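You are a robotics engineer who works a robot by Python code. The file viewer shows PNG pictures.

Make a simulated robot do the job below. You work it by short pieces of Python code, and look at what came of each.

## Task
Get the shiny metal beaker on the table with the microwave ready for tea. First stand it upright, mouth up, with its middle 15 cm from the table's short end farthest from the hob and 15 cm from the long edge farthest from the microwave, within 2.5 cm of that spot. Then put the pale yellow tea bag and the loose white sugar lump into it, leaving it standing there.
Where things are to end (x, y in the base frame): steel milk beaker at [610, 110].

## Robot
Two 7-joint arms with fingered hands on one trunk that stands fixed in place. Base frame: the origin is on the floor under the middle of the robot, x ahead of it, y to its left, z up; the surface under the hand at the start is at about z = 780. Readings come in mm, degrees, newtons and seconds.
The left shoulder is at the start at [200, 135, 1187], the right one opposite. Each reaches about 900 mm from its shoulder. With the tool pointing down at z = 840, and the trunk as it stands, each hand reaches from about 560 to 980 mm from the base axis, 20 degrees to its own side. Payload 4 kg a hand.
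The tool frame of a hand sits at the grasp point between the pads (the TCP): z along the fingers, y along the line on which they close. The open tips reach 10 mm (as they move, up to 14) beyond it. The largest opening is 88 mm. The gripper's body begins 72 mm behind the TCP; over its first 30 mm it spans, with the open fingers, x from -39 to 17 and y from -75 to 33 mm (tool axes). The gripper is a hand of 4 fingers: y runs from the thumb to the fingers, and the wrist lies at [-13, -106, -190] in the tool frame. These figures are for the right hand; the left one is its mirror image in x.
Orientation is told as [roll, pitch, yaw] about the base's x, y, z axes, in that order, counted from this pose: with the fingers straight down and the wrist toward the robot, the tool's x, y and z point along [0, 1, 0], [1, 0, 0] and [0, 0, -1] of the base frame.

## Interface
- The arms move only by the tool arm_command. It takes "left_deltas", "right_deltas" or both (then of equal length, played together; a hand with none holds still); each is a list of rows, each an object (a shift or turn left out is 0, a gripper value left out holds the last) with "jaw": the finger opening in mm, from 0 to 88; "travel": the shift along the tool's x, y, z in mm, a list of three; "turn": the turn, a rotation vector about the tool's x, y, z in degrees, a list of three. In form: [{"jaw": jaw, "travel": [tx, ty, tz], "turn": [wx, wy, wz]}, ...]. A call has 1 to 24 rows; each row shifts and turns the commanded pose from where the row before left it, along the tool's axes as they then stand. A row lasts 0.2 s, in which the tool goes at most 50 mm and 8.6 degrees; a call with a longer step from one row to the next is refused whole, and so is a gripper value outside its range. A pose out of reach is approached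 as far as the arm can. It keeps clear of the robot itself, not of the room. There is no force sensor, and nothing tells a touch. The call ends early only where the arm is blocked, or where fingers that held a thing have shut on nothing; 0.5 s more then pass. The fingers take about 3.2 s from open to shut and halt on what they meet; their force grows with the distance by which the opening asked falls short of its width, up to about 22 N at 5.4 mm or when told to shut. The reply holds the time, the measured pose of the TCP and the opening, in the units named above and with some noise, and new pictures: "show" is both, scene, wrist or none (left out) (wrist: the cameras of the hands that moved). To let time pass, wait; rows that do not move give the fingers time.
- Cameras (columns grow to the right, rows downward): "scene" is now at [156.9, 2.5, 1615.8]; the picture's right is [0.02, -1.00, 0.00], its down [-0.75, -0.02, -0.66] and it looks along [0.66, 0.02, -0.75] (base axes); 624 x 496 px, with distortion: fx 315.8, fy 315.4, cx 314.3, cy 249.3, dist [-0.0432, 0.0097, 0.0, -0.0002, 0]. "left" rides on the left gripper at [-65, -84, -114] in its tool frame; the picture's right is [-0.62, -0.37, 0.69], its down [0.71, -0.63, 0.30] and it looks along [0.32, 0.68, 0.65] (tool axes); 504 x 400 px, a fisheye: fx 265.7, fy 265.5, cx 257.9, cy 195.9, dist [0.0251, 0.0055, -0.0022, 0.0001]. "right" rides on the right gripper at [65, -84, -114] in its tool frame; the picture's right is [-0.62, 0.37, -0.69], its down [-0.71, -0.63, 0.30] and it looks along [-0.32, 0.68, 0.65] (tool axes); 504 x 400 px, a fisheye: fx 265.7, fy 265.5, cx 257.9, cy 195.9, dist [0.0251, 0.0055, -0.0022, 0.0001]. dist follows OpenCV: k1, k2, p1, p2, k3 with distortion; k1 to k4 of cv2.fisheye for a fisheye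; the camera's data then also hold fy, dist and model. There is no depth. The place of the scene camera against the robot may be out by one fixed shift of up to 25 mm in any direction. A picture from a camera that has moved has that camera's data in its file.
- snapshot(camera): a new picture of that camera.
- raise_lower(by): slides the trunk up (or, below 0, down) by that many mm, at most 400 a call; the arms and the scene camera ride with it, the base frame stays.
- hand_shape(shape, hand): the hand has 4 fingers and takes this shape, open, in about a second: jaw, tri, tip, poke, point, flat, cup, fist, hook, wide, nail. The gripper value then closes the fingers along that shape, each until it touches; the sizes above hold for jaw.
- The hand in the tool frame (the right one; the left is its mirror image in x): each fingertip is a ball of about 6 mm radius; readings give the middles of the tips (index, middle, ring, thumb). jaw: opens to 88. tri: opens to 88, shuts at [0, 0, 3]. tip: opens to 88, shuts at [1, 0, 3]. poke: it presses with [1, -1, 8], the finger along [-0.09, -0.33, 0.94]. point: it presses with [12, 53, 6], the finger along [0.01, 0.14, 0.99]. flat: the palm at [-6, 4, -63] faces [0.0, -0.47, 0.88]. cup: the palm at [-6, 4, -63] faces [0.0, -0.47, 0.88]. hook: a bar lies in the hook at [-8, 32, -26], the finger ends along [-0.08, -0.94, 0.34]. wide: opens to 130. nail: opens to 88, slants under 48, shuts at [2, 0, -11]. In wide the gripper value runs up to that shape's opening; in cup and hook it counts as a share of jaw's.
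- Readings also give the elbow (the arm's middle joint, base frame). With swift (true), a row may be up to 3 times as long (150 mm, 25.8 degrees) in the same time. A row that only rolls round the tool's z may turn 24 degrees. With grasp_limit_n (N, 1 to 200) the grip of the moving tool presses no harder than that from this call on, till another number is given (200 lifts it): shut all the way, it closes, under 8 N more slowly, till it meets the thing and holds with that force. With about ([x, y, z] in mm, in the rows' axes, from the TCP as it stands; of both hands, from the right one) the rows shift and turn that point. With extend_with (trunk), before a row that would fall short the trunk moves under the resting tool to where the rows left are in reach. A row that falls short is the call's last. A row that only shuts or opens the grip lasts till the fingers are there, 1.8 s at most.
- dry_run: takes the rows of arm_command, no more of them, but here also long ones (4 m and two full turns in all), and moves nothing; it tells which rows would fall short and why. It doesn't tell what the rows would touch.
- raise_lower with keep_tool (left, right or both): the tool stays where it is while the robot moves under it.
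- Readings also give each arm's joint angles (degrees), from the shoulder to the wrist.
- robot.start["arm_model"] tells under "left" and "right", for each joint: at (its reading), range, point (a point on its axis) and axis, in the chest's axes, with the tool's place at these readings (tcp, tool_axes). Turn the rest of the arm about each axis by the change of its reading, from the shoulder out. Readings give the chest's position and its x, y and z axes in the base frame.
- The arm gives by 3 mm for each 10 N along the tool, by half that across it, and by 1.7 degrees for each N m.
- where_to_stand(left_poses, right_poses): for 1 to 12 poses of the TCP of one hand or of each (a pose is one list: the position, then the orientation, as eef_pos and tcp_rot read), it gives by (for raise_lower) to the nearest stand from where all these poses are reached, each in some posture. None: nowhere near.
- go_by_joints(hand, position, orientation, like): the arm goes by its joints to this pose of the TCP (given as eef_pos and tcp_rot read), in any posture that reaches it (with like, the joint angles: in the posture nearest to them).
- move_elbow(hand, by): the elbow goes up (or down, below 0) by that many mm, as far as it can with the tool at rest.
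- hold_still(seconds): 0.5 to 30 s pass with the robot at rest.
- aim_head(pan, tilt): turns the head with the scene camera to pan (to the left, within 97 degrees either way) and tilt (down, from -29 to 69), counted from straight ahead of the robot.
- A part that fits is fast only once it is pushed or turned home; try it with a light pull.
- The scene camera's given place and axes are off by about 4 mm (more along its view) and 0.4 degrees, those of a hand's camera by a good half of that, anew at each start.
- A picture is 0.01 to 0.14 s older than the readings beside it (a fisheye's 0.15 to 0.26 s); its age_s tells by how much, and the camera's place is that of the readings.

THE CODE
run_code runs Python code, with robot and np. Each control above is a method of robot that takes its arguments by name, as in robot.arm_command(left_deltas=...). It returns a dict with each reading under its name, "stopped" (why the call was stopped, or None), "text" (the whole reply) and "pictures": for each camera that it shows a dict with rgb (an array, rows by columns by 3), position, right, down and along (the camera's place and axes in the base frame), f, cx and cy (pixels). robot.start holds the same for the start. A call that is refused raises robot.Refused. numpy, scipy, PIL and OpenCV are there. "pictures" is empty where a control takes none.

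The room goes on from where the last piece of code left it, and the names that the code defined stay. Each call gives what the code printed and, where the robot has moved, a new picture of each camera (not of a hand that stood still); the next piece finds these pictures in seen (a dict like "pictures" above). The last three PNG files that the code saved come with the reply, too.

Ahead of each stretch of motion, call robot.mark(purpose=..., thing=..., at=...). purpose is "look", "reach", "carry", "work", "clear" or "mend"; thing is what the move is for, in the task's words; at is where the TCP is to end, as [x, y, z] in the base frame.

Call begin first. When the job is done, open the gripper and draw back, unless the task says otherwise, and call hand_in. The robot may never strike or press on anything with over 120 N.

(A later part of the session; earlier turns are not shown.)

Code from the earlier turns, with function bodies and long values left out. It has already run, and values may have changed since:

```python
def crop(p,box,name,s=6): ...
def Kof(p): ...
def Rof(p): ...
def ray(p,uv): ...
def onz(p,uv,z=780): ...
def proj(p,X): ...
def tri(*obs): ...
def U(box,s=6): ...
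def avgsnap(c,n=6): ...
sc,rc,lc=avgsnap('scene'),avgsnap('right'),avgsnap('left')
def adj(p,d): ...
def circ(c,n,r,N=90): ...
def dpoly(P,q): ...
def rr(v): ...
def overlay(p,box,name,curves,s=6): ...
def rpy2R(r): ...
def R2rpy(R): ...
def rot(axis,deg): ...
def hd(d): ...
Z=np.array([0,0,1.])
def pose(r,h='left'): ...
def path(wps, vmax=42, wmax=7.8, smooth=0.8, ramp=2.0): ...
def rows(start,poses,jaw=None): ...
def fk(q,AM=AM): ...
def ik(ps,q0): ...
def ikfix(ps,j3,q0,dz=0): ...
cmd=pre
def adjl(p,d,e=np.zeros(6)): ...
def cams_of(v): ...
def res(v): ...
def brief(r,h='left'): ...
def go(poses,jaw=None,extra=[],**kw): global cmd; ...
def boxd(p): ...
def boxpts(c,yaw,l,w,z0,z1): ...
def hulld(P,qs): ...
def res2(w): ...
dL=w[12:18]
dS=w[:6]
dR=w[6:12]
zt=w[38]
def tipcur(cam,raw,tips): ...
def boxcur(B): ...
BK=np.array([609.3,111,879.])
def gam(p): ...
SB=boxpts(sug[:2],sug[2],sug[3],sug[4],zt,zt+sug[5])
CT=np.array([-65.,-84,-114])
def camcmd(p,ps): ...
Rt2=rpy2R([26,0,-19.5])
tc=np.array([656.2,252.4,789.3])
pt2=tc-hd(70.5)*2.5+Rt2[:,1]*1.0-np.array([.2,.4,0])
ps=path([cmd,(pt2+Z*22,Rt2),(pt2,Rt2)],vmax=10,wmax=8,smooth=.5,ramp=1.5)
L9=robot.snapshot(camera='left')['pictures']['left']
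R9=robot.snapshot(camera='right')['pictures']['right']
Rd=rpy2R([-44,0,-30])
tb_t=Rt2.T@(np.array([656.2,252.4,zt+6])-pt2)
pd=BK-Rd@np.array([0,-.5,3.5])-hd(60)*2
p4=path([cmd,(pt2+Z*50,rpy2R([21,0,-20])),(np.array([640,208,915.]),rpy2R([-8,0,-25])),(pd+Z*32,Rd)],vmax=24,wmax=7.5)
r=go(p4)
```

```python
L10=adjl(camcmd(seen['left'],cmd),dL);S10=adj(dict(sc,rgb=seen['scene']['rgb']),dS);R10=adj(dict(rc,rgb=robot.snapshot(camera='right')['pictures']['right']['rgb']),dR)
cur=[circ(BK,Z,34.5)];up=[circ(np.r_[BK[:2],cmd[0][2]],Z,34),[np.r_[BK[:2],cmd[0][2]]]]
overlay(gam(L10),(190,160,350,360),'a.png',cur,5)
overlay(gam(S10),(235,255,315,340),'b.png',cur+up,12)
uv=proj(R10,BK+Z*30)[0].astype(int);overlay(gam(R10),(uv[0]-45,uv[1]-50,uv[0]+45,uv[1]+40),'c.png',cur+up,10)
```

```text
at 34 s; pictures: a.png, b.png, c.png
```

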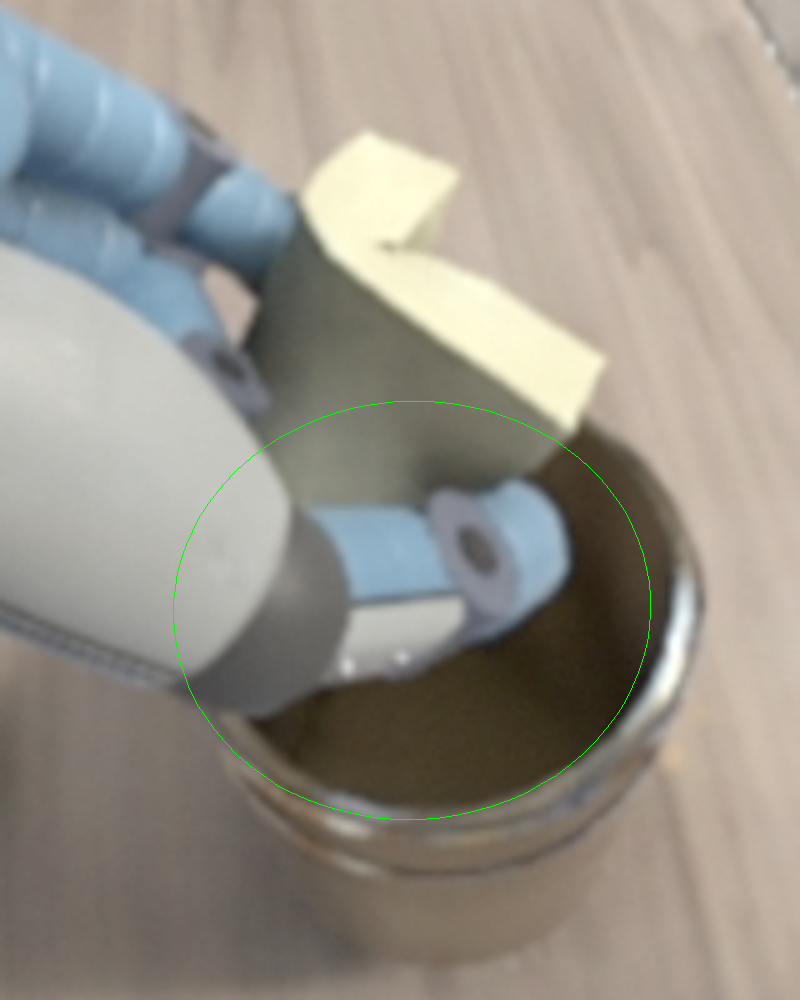

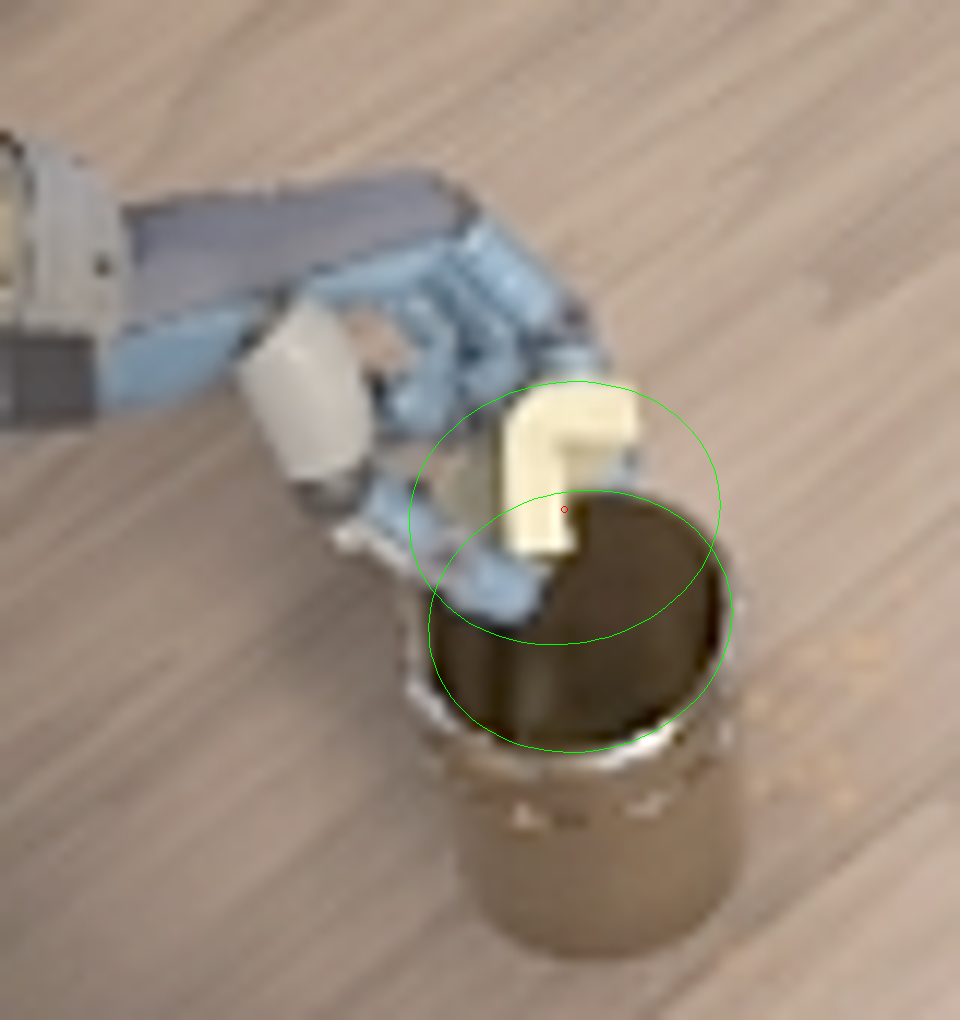

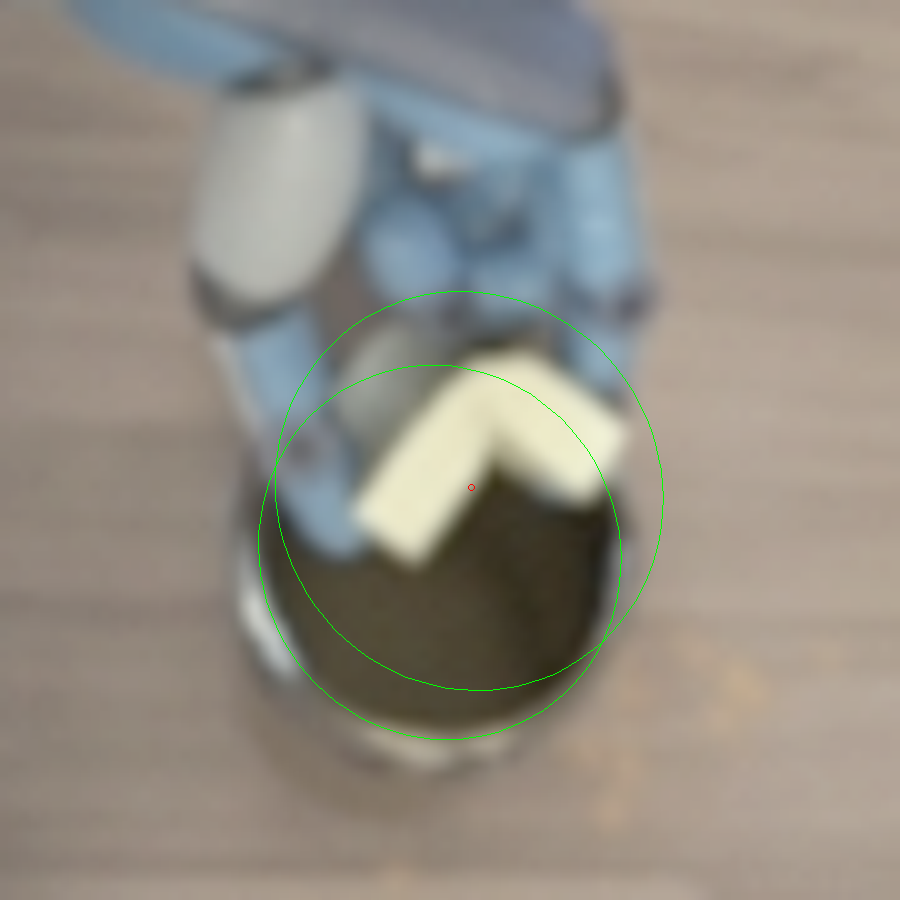

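```python
uS=U((235,255),12);uR=U((uv[0]-45,uv[1]-50),10);uL=U((190,160),5)
def loc(X): return np.array([(X-BK)@hd(-30),(X-BK)@hd(60),X[2]-BK[2]])
for nm,s_,r_,l_ in[('thumb',(505,590),(335,520),(515,545)),('c1',(510,552),(355,515),(572,432)),('c2',(574,552),(415,566),(606,362)),('c3',(640,432),(590,505),(460,176)),('c4',(632,383),(630,432),(367,130)),('rim',(575,618),(438,541),(445,602))]:
    X,e_=tri((S10,uS(*s_)),(R10,uR(*r_)));X2,e2=tri((S10,uS(*s_)),(R10,uR(*r_)),(L10,uL(*l_)))
    print(nm,loc(X),e_,loc(X2),e2)
print('thumb nominal',loc(cmd[0]+Rd@r['left_fingertips'][3]),'index',loc(cmd[0]+Rd@r['left_fingertips'][0]))
for z in(895,905,915):
    print(z,[loc(onz(R10,uR(*x),z)) for x in[(335,410),(345,365),(385,325),(430,325)]],[loc(onz(S10,uS(*x),z)) for x in[(435,490),(465,450),(490,420),(600,475)]])
Lr=adjl(seen['left'],dL);print(loc(onz(Lr,uL(445,602),878)),loc(onz(L10,uL(445,602),878)),loc(onz(seen['left'],uL(445,602),878)))
crop(S10,(255,270,300,320),'a.png',18)
```

```text
thumb [-24.3  -0.9  46.4] [0.7 0.7] [-25.2  -2.2  50.3] [1.  1.  0.6]
c1 [-23.5  -4.   63. ] [0.2 0.2] [-25.4  -6.5  69.5] [1.  1.4 0.7]
c2 [-15.2 -13.9  59.9] [0.6 0.6] [-16.7 -15.6  64.9] [0.9 1.3 0.5]
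c3 [ 14.6 -11.6  66. ] [0.1 0.1] [ 13.5 -12.6  67.4] [0.4 1.  1.4]
c4 [25.7 -1.  62.8] [0.4 0.4] [22.2 -4.3 70.3] [0.4 2.2 1.8]
rim [ 0.1  2.  -1.7] [0.1 0.1] [-3.5 -1.2  5.7] [0.3 2.7 2.9]
thumb nominal [-17.1  -0.9  43.5] index [19.2 -2.6 42.1]
895 [array([-15.7,  25.3,  16. ]), array([-12. ,  32.9,  16. ]), array([-3. , 38.5, 16. ]), array([ 5.3, 36.9, 16. ])] [array([ 2.9, 41.4, 16. ]), array([15.4, 42.1, 16. ]), array([25.2, 42.1, 16. ]), array([26.1, 11.6, 16. ])]
905 [array([-17.2,  22.8,  26. ]), array([-13.6,  30.2,  26. ]), array([-4.8, 35.7, 26. ]), array([ 3.3, 34.1, 26. ])] [array([-1.8, 36.6, 26. ]), array([10.5, 37.2, 26. ]), array([20.1, 37.3, 26. ]), array([21.1,  7.1, 26. ])]
915 [array([-18.7,  20.2,  36. ]), array([-15.1,  27.4,  36. ]), array([-6.5, 32.9, 36. ]), array([ 1.4, 31.3, 36. ])] [array([-6.5, 31.7, 36. ]), array([ 5.6, 32.4, 36. ]), array([15.1, 32.4, 36. ]), array([16. ,  2.7, 36. ])]
[-4.2 -4.  -1. ] [-3. -4. -1.] [-1.9 -3.5 -1. ]
at 34 s; pictures: a.png
```

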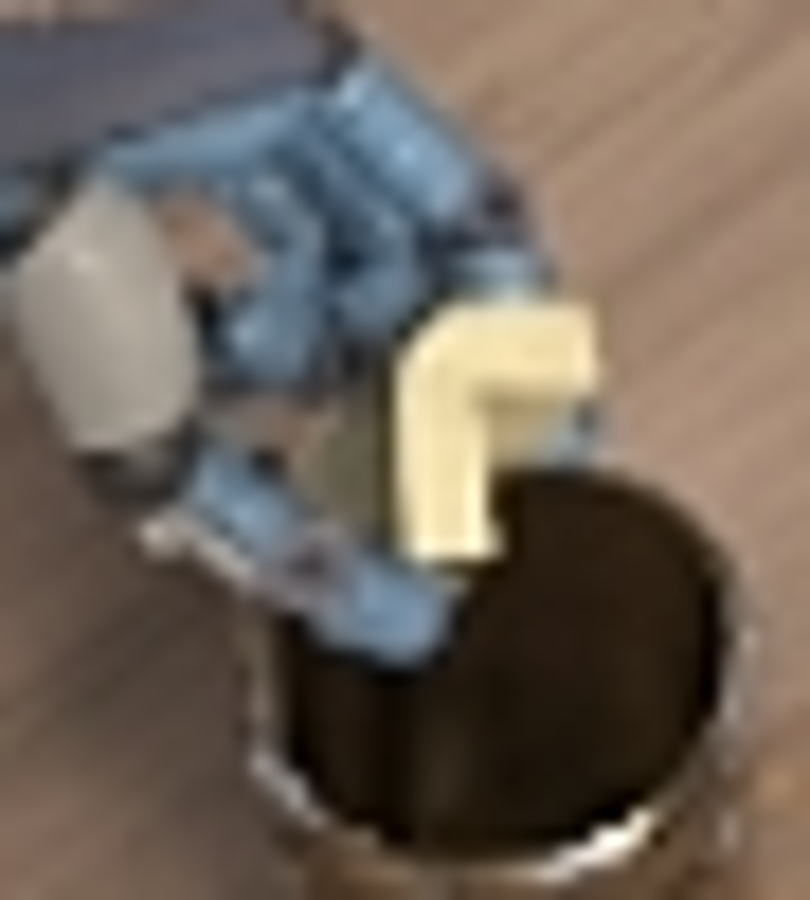

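```python
Rd2=rpy2R([-51,0,-30])
pd2=pd-hd(60)*8.5;pd2[2]=890.5
robot.mark(purpose="carry",thing="pale yellow tea bag",at=pd2.round(1).tolist())
r=go(path([cmd,(pd2+Z*17,Rd2),(pd2,Rd2)],vmax=9,smooth=.5,ramp=1.5))
R11=adj(dict(rc,rgb=robot.snapshot(camera='right')['pictures']['right']['rgb']),dR)
overlay(gam(R11),(uv[0]-45,uv[1]-50,uv[0]+45,uv[1]+40),'c.png',cur,10)
crop(gam(robot.snapshot(camera='scene')['pictures']['scene']),(235,255,315,340),'b.png',10)
crop(gam(robot.snapshot(camera='left')['pictures']['left']),(180,160,340,330),'a.png',5)
```

```text
t 35.8 stopped None
  eef_pos [605.9, 103.9, 890.3]
  tcp_rot [-51.1, -0.1, -30.3]
  grip_width 24.5
  fingertips [[-0.2, 18.7, 4.2], [7.4, -3.3, -40.8], [20.9, -4.8, -47.8], [0.1, -17.6, 2.0]]
  joint angles [43.2, 68.3, 25.7, 108.2, 56.8, 40.8, -96.2]
  elbow [465.1, 360.4, 1290.5]
  chest [202.3, 0.6, 1186.8] cmd [605.7 103.8 890.5] [-51.   0. -30.]
at 36 s; pictures: scene, left, c.png, b.png, a.png
```

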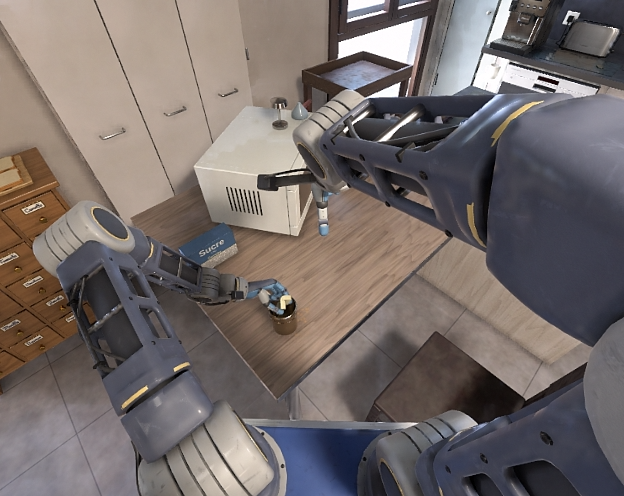

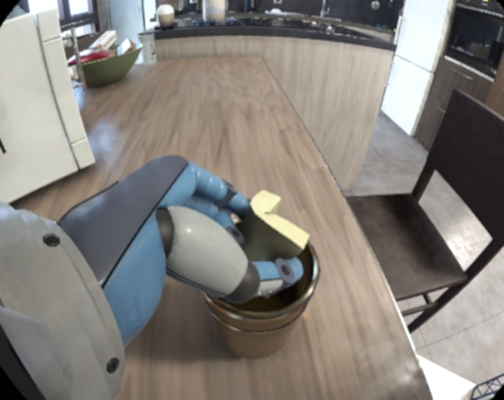

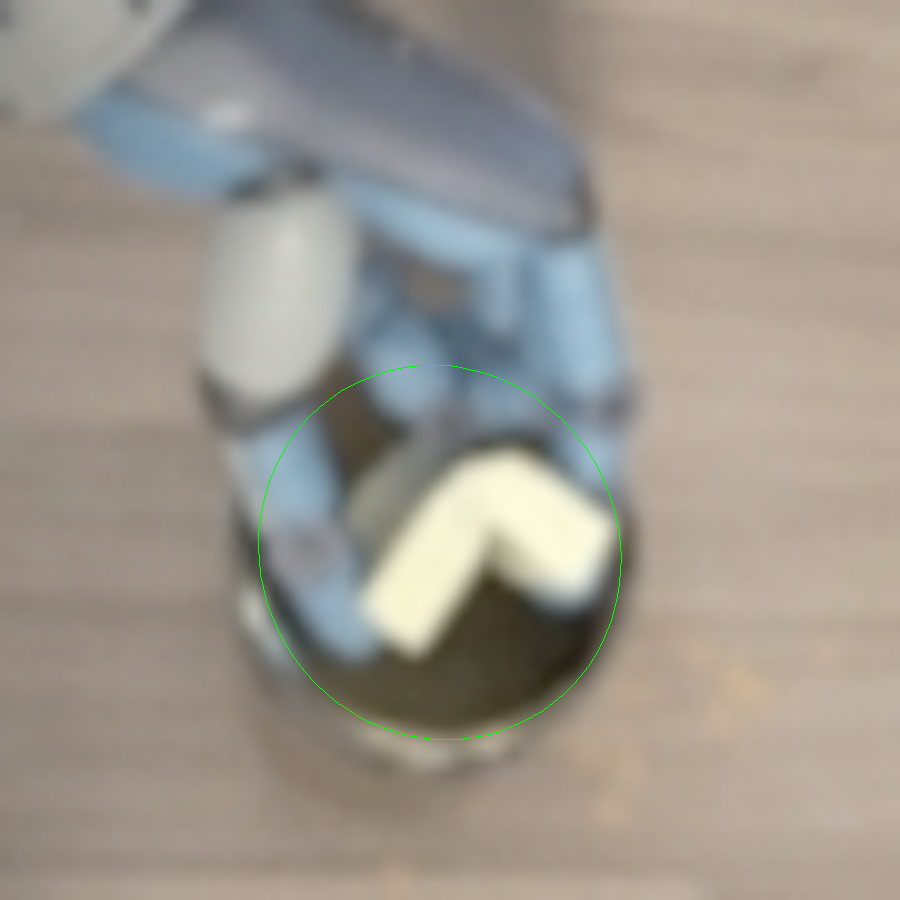

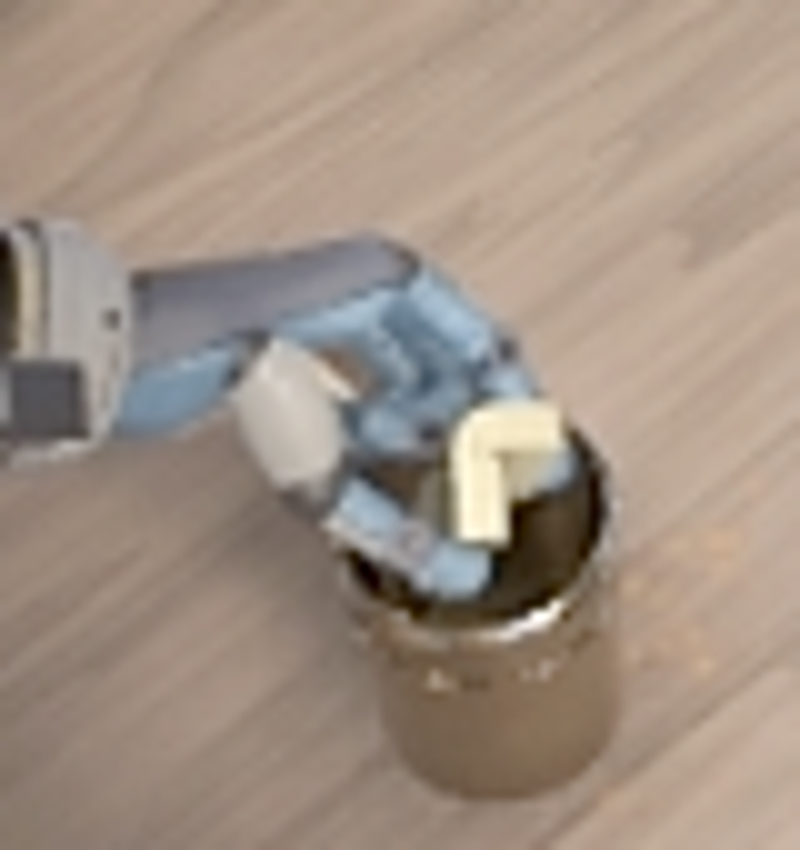

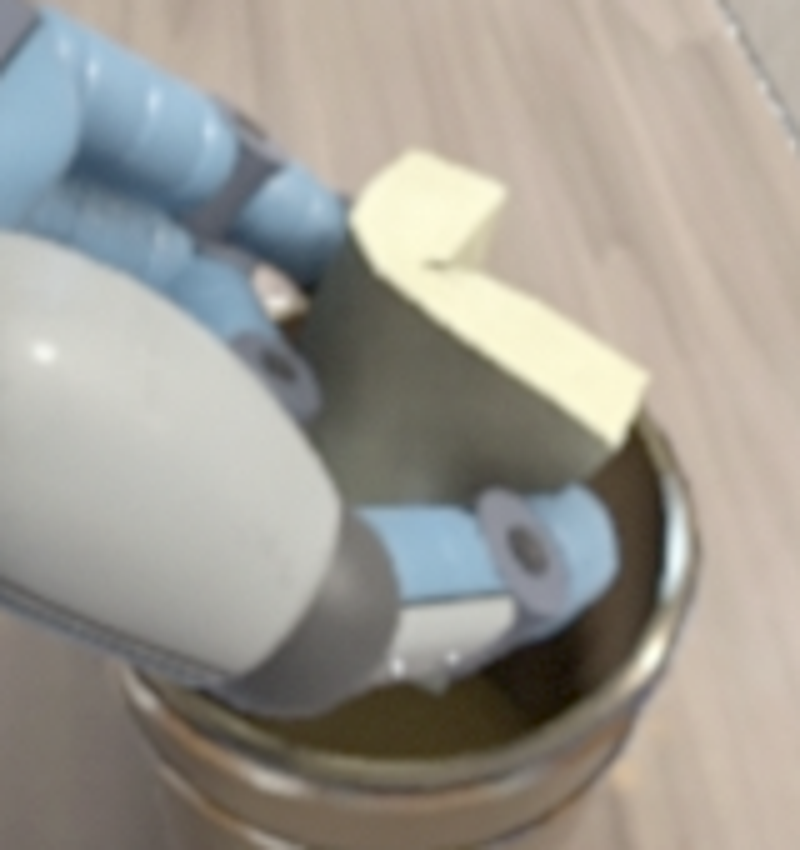

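```python
pe=pd2+hd(60)*5
robot.mark(purpose="clear",thing="pale yellow tea bag",at=pe.round(1).tolist())
r=go([(pd2+hd(60)*k,Rd2) for k in(0.5,1.7,3,4.2,5)],jaw=70,extra=[{'jaw':70}])
R11=adj(dict(rc,rgb=robot.snapshot(camera='right')['pictures']['right']['rgb']),dR)
overlay(gam(R11),(uv[0]-45,uv[1]-50,uv[0]+45,uv[1]+40),'c.png',cur,10)
```

```text
t 37.6 stopped None
  eef_pos [607.6, 109.8, 890.2]
  tcp_rot [-51.0, -0.3, -30.1]
  grip_width 69.8
  fingertips [[0.3, 41.6, 3.2], [7.7, -2.9, -39.6], [20.9, -4.8, -46.2], [0.3, -41.6, 2.5]]
  joint angles [43.2, 68.1, 25.2, 107.4, 56.1, 41.8, -95.4]
  elbow [465.1, 360.4, 1290.5]
  chest [202.3, 0.6, 1186.8] cmd [608.2 108.1 890.5] [-51.   0. -30.]
at 38 s; pictures: scene, left, c.png
```

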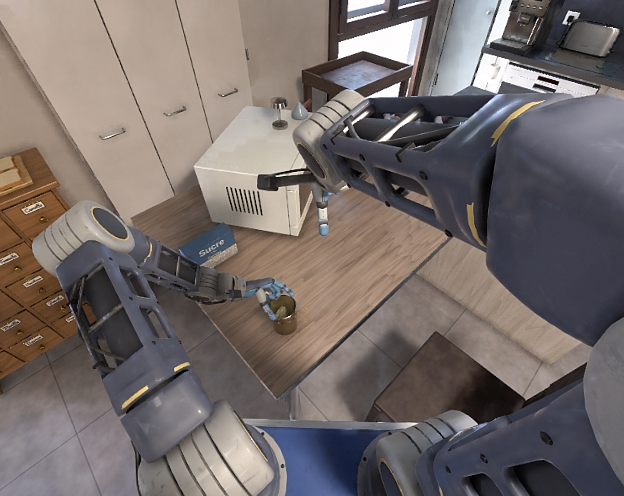

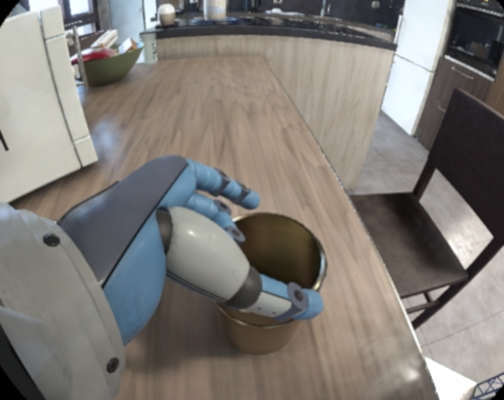

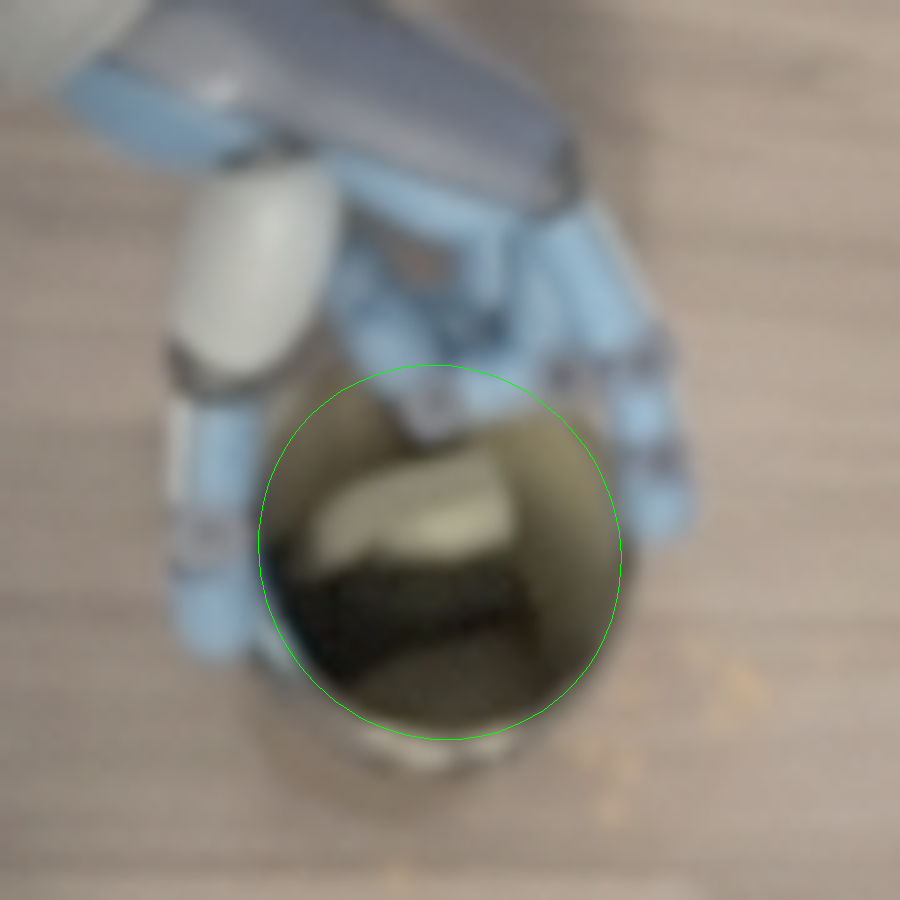

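```python
Rs=rpy2R([-18,0,-42.7])
psu=np.array([702.6,181.3,0])-Rs@np.array([0,-.5,3]);psu[2]=790;print(psu)
robot.mark(purpose="reach",thing="white sugar lump",at=psu.round(1).tolist())
ps=path([cmd,(cmd[0]+Z*18+hd(40)*14,rpy2R([-46,0,-32])),(np.array([682,166,890.]),rpy2R([-24,0,-40])),(psu+Z*35,Rs),(psu,Rs)],vmax=24,smooth=.6)
for x in ps: print(x[0],R2rpy(x[1]),np.hypot(*(x[0]-BK)[:2]).round(),x[0]+x[1]@CT)
r=go(ps,jaw={2:46})
L12=adjl(camcmd(robot.snapshot(camera='left')['pictures']['left'],cmd),dL)
overlay(gam(L12),(210,170,330,320),'a.png',boxcur(SB)+tipcur(L12,cmd,[r['left_fingertips'][0],r['left_fingertips'][3]]),7)
crop(gam(robot.snapshot(camera='right')['pictures']['right']),(35,140,115,220),'c.png',10)
```

```text
[703.6 181.6 790. ]
[611.2 110.5 894.4] [-49.7  -0.  -30.5] 2.0 [ 561.5  191.9 1017.6]
[621.  118.5 902.8] [-45.6  -0.1 -32.1] 14.0 [ 568.7  193.8 1028.8]
[637.4 131.4 902.8] [-39.6  -0.3 -34.3] 35.0 [ 580.1  197.8 1031.6]
[655.2 145.2 897.8] [-33.3  -0.4 -36.6] 57.0 [ 592.1  202.5 1028.2]
[672.4 158.5 891.3] [-27.4  -0.2 -38.8] 79.0 [ 603.2  207.3 1022.2]
[684.9 168.  877.8] [-23.3  -0.1 -40.4] 95.0 [ 611.3  211.4 1008.1]
[692.8 173.8 857.4] [-21.   -0.  -41.4] 105.0 [616.6 214.5 987. ]
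[699.5 178.7 835.7] [-19.1  -0.  -42.2] 113.0 [621.1 217.3 964.6]
[703.1 181.3 813.2] [-18.1  -0.  -42.6] 117.0 [623.5 218.8 941.8]
[703.6 181.6 795.8] [-18.   -0.  -42.7] 118.0 [623.8 219.1 924.3]
[703.6 181.6 790. ] [-18.    0.  -42.7] 118.0 [623.8 219.1 918.5]
t 40.2 stopped None
  eef_pos [704.6, 182.4, 790.0]
  tcp_rot [-18.0, 0.0, -42.8]
  grip_width 45.5
  fingertips [[0.6, 28.8, 3.1], [6.2, -3.2, -38.6], [21.0, -6.5, -47.3], [-0.3, -29.5, 2.3]]
  joint angles [33.9, 75.9, 20.3, 85.9, 45.7, 29.8, -107.0]
  elbow [505.3, 326.2, 1242.1]
  chest [202.7, 0.1, 1186.9] cmd [703.6 181.6 790. ] [-18.    0.  -42.7]
at 40 s; pictures: scene, left, a.png, c.png
```

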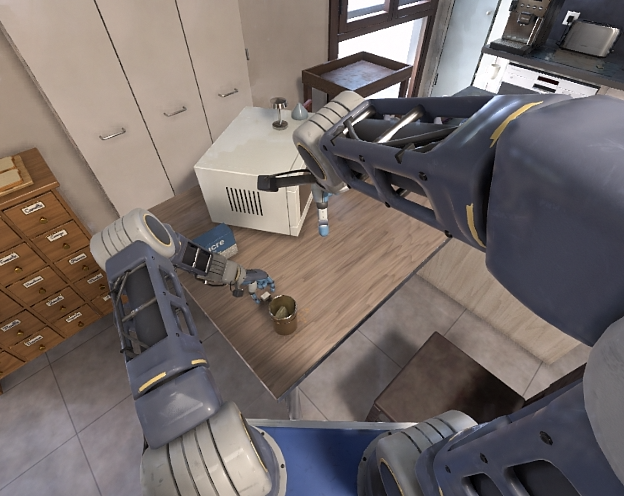

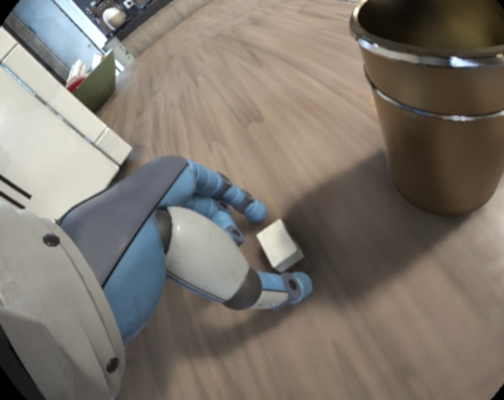

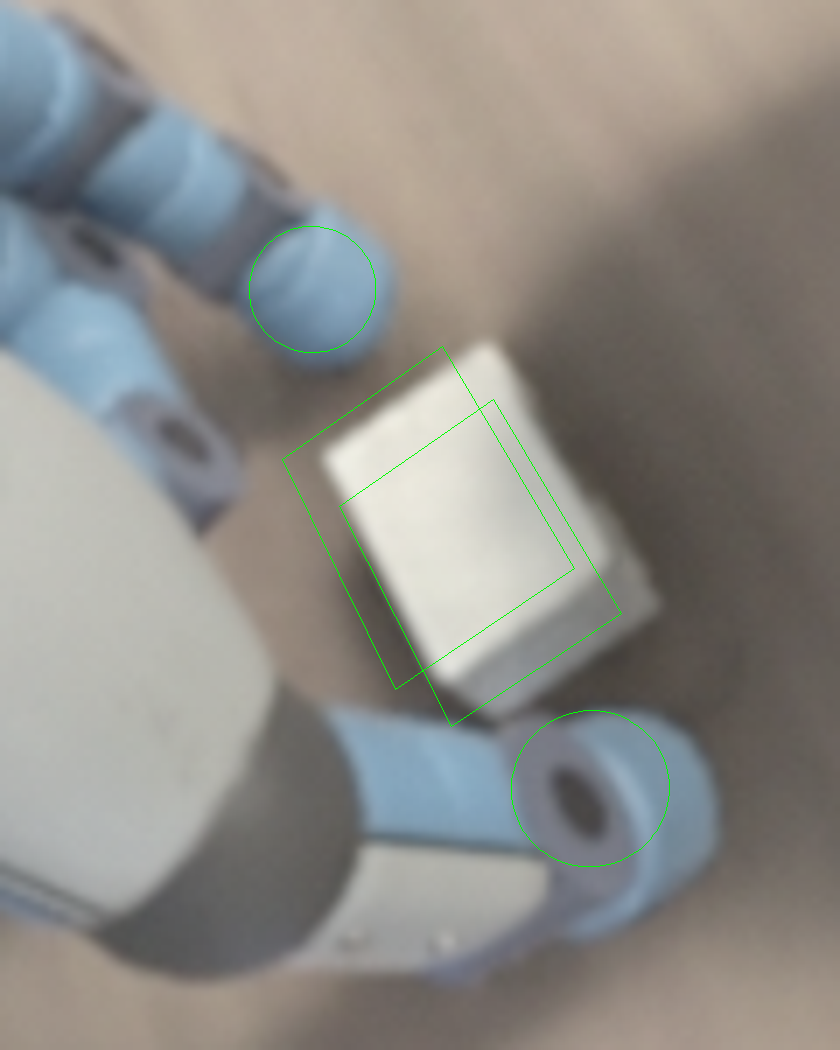

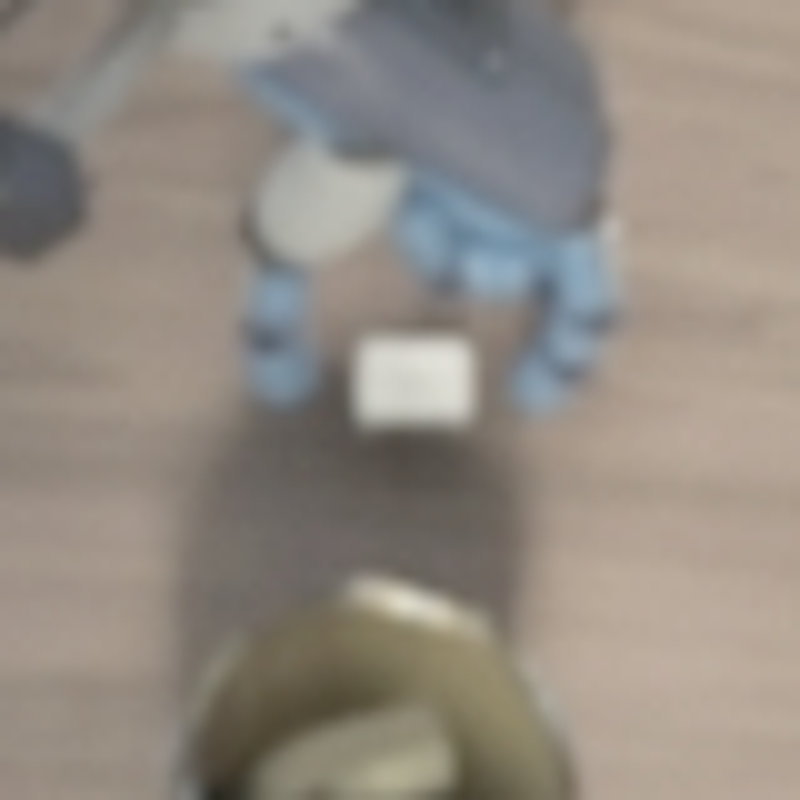

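```python
psu2=psu-hd(47.3)*1.0;psu2[2]=788.2
robot.mark(purpose="reach",thing="white sugar lump",at=psu2.round(1).tolist())
r=go([(psu2,Rs)],extra=[{'jaw':0}],grasp_limit_n=6)
crop(gam(robot.snapshot(camera='left')['pictures']['left']),(210,170,330,320),'a.png',7)
crop(gam(robot.snapshot(camera='right')['pictures']['right']),(35,140,115,220),'c.png',10)
```

```text
t 42.2 stopped None
  eef_pos [704.1, 182.0, 789.9]
  tcp_rot [-18.0, 0.0, -42.7]
  grip_width 19.3
  fingertips [[0.1, 13.6, 4.0], [7.2, -3.3, -43.3], [20.6, -6.0, -49.5], [-0.8, -20.4, 3.8]]
  joint angles [33.9, 75.9, 20.4, 86.1, 45.7, 29.5, -107.2]
  elbow [505.3, 326.2, 1242.1]
  chest [202.6, 0.1, 1186.9] cmd [702.9 180.9 788.2] [-18.    0.  -42.7]
at 42 s; pictures: scene, left, a.png, c.png
```

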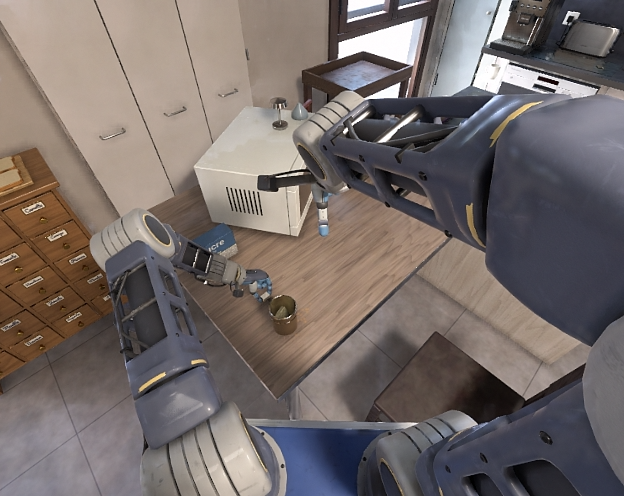

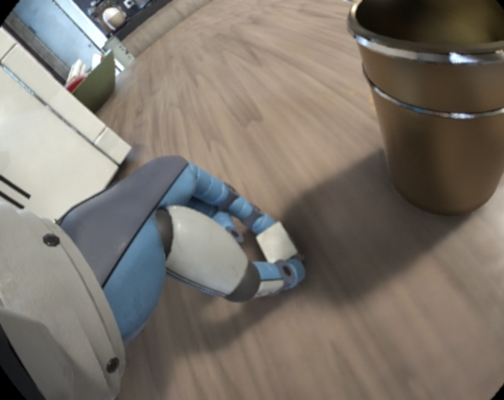

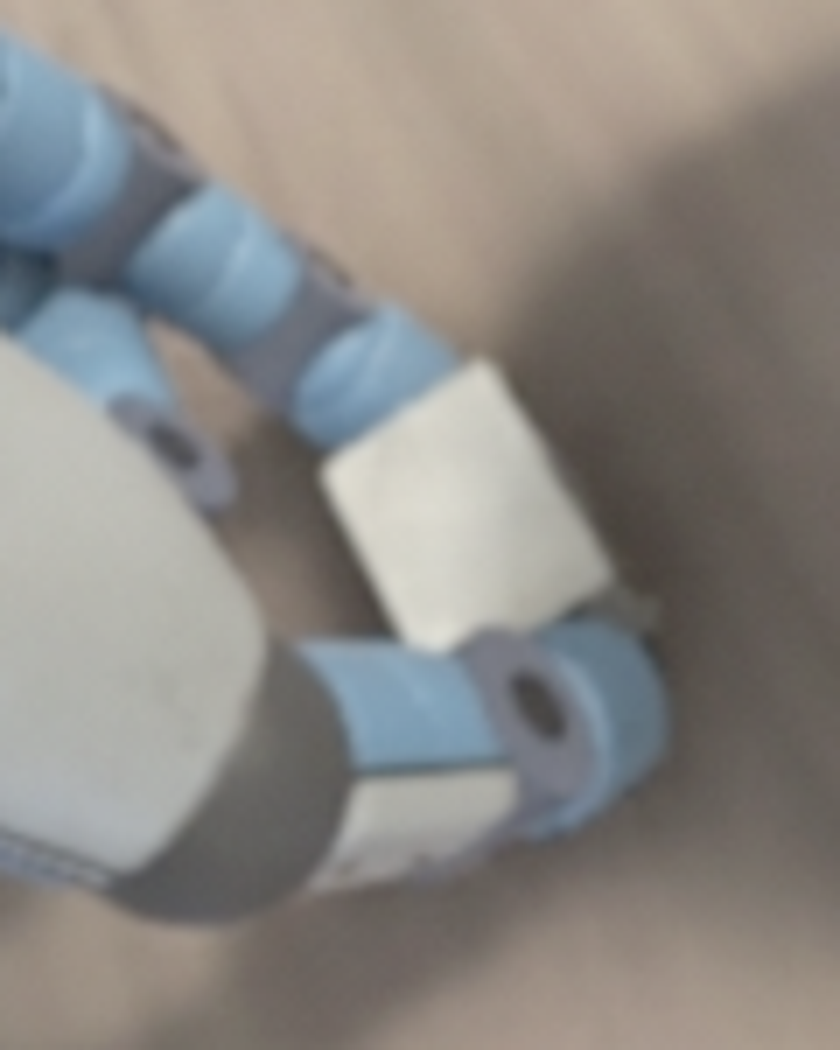

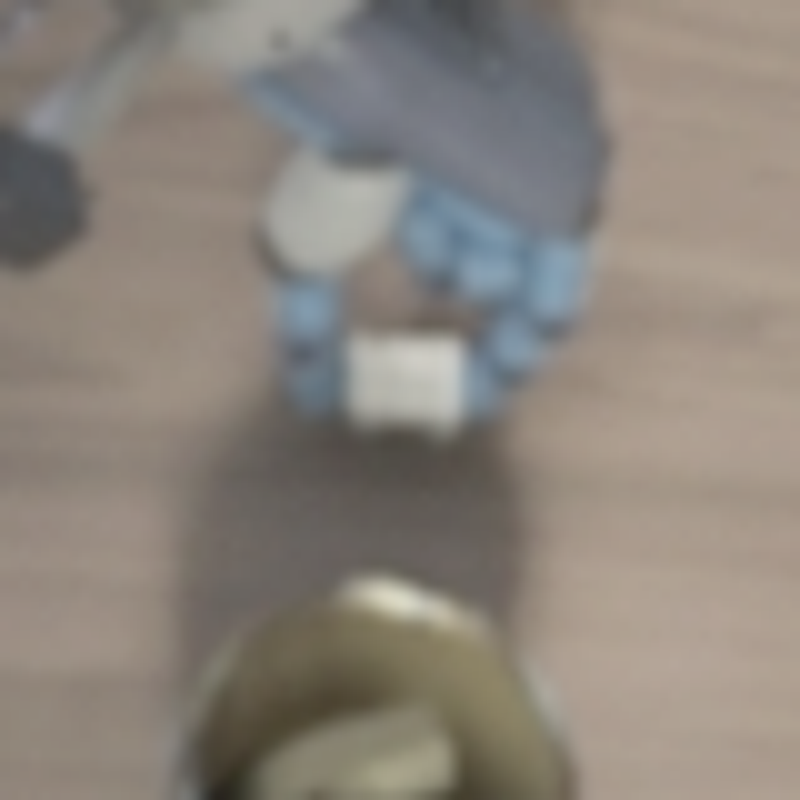

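```python
pdr=BK+hd(-42.7)*2+hd(47.3)*0;pdr[2]=881
robot.mark(purpose="carry",thing="white sugar lump",at=pdr.round(1).tolist())
ps=[(psu2+Z*5,Rs),(psu2+Z*13,Rs)]
ps+=path([ps[-1],(np.array([698,177,865.]),Rs),(np.array([668,154,912.]),Rs),(pdr+Z*30,Rs),(pdr,Rs)],vmax=22,smooth=.55,ramp=1.5)
for x in ps: print(x[0],np.hypot(*(x[0]-BK)[:2]).round())
print(robot.dry_run(left_deltas=rows(cmd,ps))['text'])
r=go(ps)
crop(gam(robot.snapshot(camera='left')['pictures']['left']),(180,160,350,330),'a.png',5)
R11=adj(dict(rc,rgb=robot.snapshot(camera='right')['pictures']['right']['rgb']),dR)
overlay(gam(R11),(uv[0]-45,uv[1]-50,uv[0]+45,uv[1]+40),'c.png',cur,10)
```

```text
[702.9 180.9 793.2] 117.0
[702.9 180.9 801.2] 117.0
[702.4 180.5 808.3] 116.0
[700.7 179.2 829.4] 114.0
[698.8 177.7 850.4] 112.0
[693.7 173.7 869.8] 105.0
[684.  166.3 886.8] 93.0
[673.1 157.9 902.5] 79.0
[659.5 147.4 910.8] 62.0
[643.1 134.7 911.6] 41.0
[626.5 121.8 911. ] 20.0
[614.  112.1 905.4] 5.0
[610.9 109.7 888. ] 2.0
[610.8 109.6 881. ] 2.0
every row is in reach
left fingertips at the last pose, as now bent (base frame): [[620.0, 100.0, 877.0], [622.0, 127.0, 921.0], [630.0, 140.0, 922.0], [595.0, 123.0, 878.0]]
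t 45.4 stopped None
  eef_pos [609.5, 110.2, 881.3]
  tcp_rot [-18.0, 0.0, -42.7]
  grip_width 18.3
  fingertips [[0.1, 13.6, 4.0], [6.9, -3.1, -46.3], [21.5, -3.5, -52.1], [-0.8, -20.4, 3.8]]
  joint angles [46.0, 63.1, 37.5, 118.5, 55.0, 9.3, -117.8]
  elbow [448.9, 360.9, 1322.9]
  chest [202.6, 0.1, 1186.5] cmd [610.8 109.6 881. ] [-18.    0.  -42.7]
at 45 s; pictures: scene, left, a.png, c.png
```

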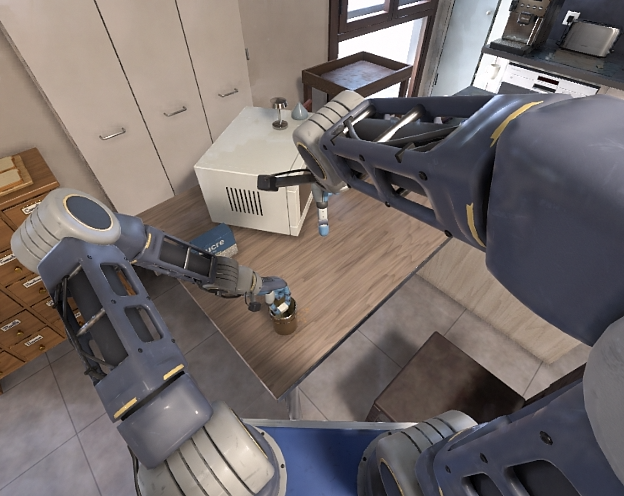

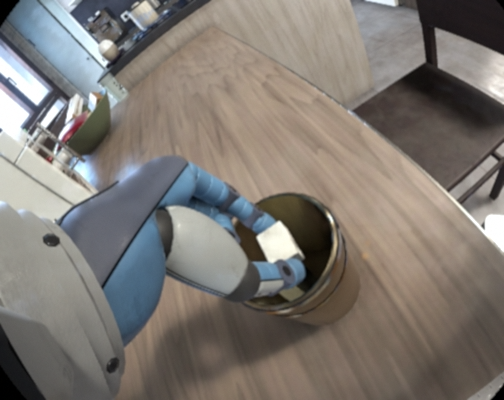

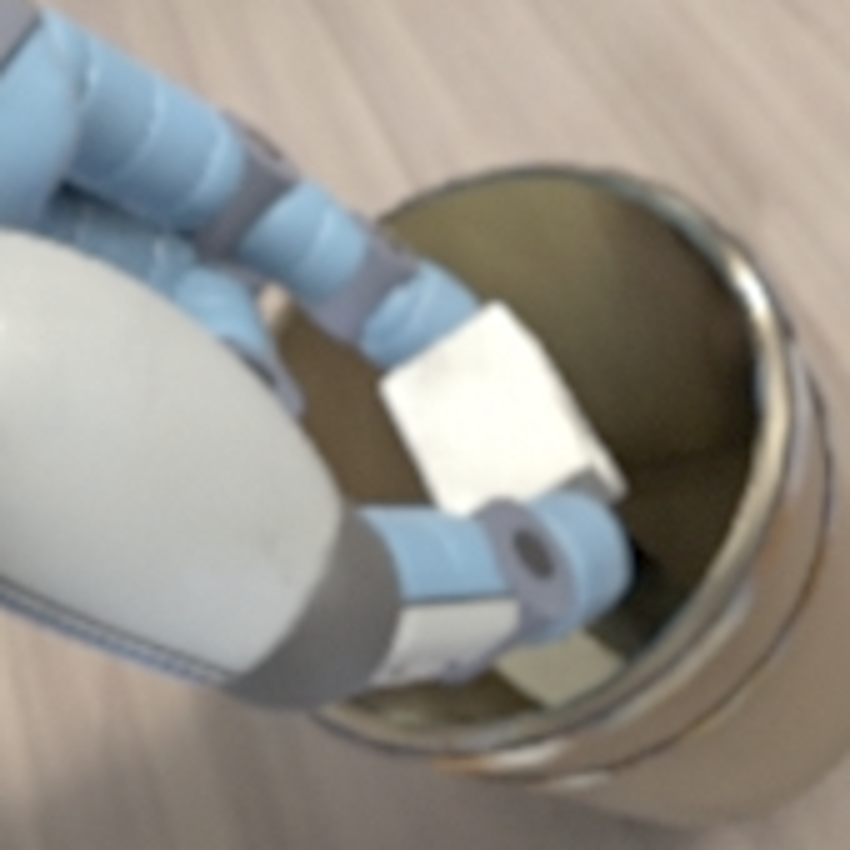

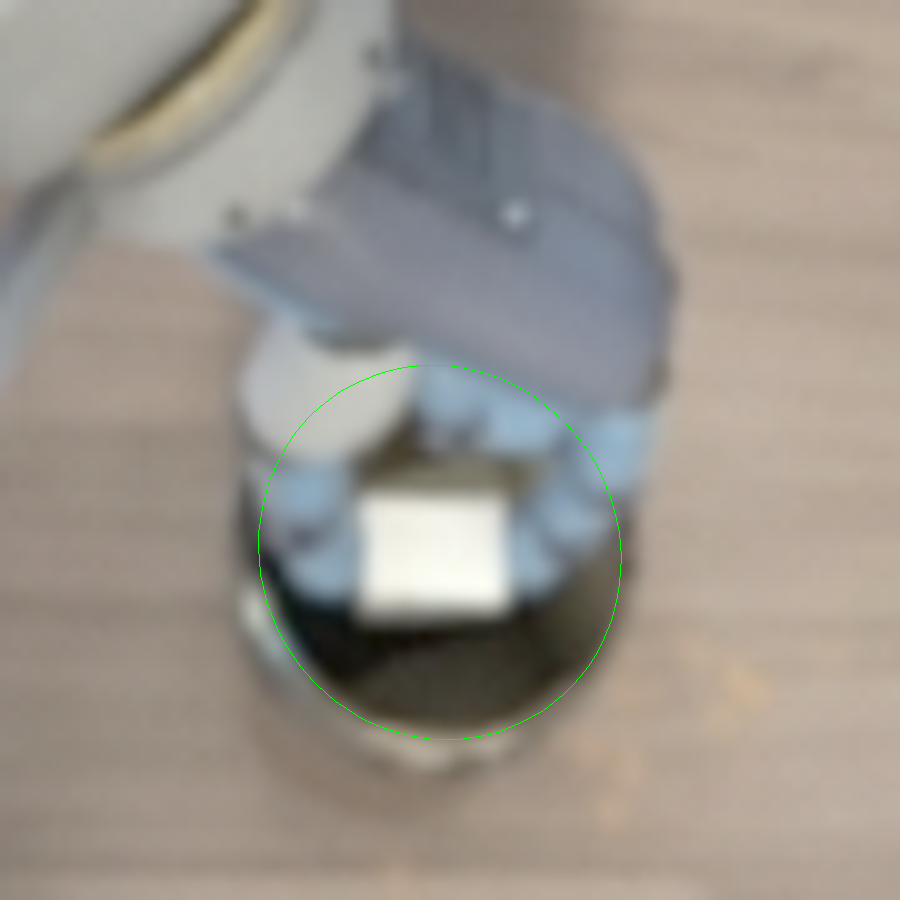

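```python
pend=np.array([590,215,1010.])
robot.mark(purpose="clear",thing="white sugar lump",at=pend.tolist())
r=robot.arm_command(left_deltas=[{'jaw':34}]);brief(r)
R11=adj(dict(rc,rgb=robot.snapshot(camera='right')['pictures']['right']['rgb']),dR)
overlay(gam(R11),(uv[0]-45,uv[1]-50,uv[0]+45,uv[1]+40),'c.png',cur,10)
```

```text
t 46.4 stopped None
  eef_pos [609.7, 110.5, 881.6]
  tcp_rot [-18.0, 0.0, -42.7]
  grip_width 32.3
  fingertips [[0.9, 22.5, 3.7], [6.8, -2.8, -42.3], [20.6, -6.4, -47.9], [-1.5, -24.6, 3.4]]
  joint angles [46.0, 63.0, 37.5, 118.5, 55.0, 9.4, -117.8]
  elbow [448.9, 360.9, 1322.9]
  chest [202.6, 0.1, 1186.5] cmd [610.8 109.6 881. ] [-18.    0.  -42.7]
at 47 s; pictures: scene, left, c.png
```

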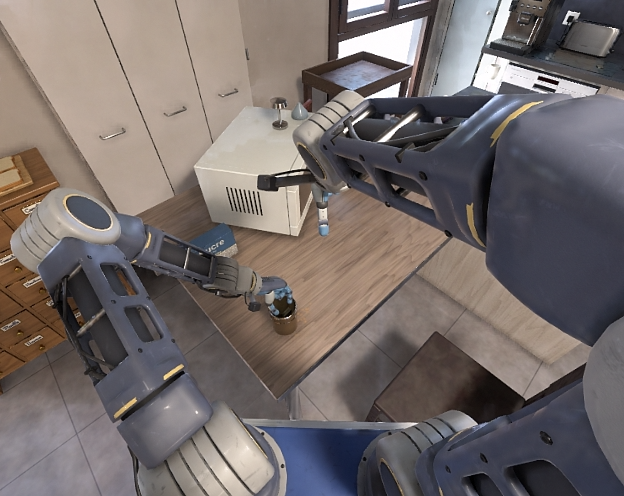

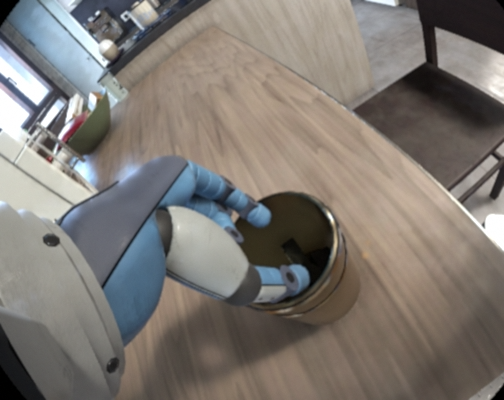

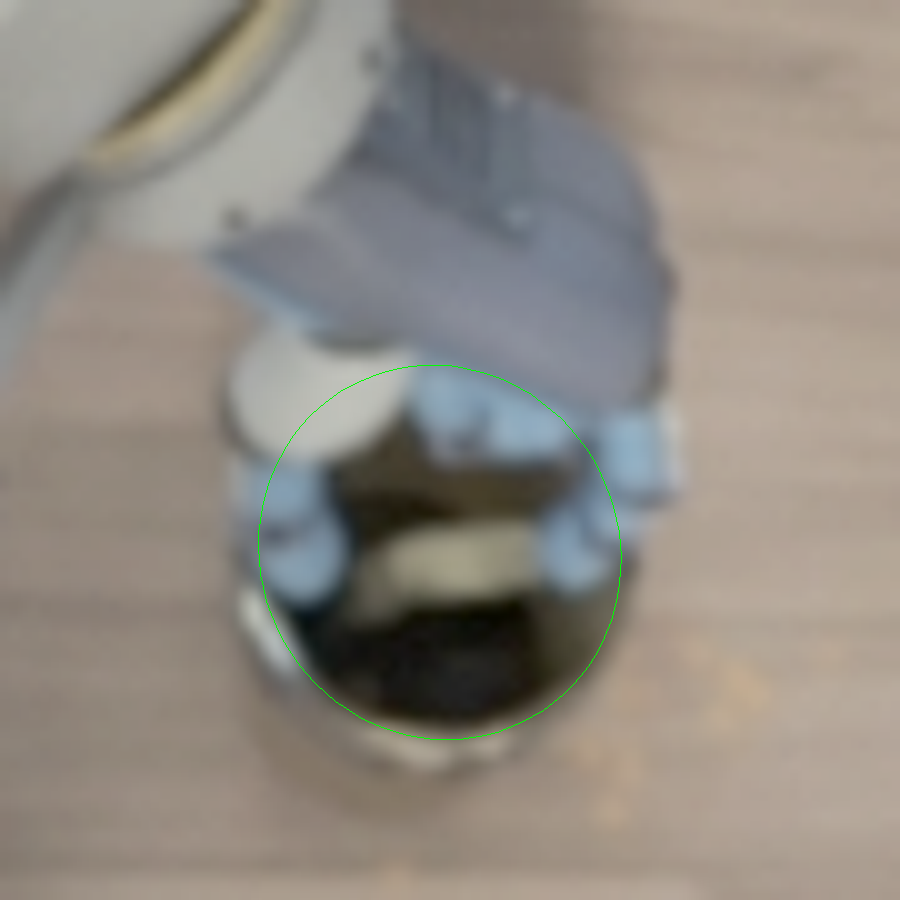

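```python
pend=np.array([665,100,1000.])
robot.mark(purpose="clear",thing="white sugar lump",at=pend.tolist())
ps=path([cmd,(cmd[0]+Z*40,Rs),(pend,Rs)],vmax=28,smooth=.55,ramp=1.5)
print(robot.dry_run(left_deltas=rows(cmd,ps))['text'])
r=go(ps,jaw={2:88})
Lf=avgsnap('left',5);Rf=avgsnap('right',5);Sf=avgsnap('scene',3)
def g2(p,g=.45): q=dict(p);q['rgb']=(255*(p['rgb']/255.)**g).astype(np.uint8);return q
u=proj(Lf,BK)[0].astype(int);crop(g2(Lf),(u[0]-55,u[1]-55,u[0]+55,u[1]+55),'a.png',8)
overlay(g2(adj(dict(rc,rgb=Rf['rgb']),dR)),(uv[0]-45,uv[1]-50,uv[0]+45,uv[1]+40),'b.png',cur,9)
crop(Sf,(120,190,400,420),'c.png',4)
```

```text
every row is in reach
left fingertips at the last pose, as now bent (base frame): [[681.0, 84.0, 996.0], [676.0, 117.0, 1036.0], [684.0, 130.0, 1038.0], [646.0, 115.0, 998.0]]
t 48.6 stopped None
  eef_pos [665.7, 100.9, 1002.4]
  tcp_rot [-18.0, 0.0, -42.7]
  grip_width 77.5
  fingertips [[0.1, 48.8, 1.4], [6.7, -2.5, -38.6], [20.1, -5.0, -46.5], [0.1, -50.6, 0.7]]
  joint angles [32.1, 42.7, 26.5, 111.9, 50.2, 29.0, -94.6]
  elbow [438.4, 265.7, 1429.2]
  chest [202.6, 0.1, 1186.5] cmd [ 665.  100. 1000.] [-18.    0.  -42.7]
left None [0. 0. 0.] [ 586.1  137.8 1129.3]
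right None [0. 0. 0.] [ 482.    68.3 1385.3]
scene None [0. 0. 0.] [ 157.8    2.5 1615.8]
at 50 s; pictures: scene, left, a.png, b.png, c.png
```

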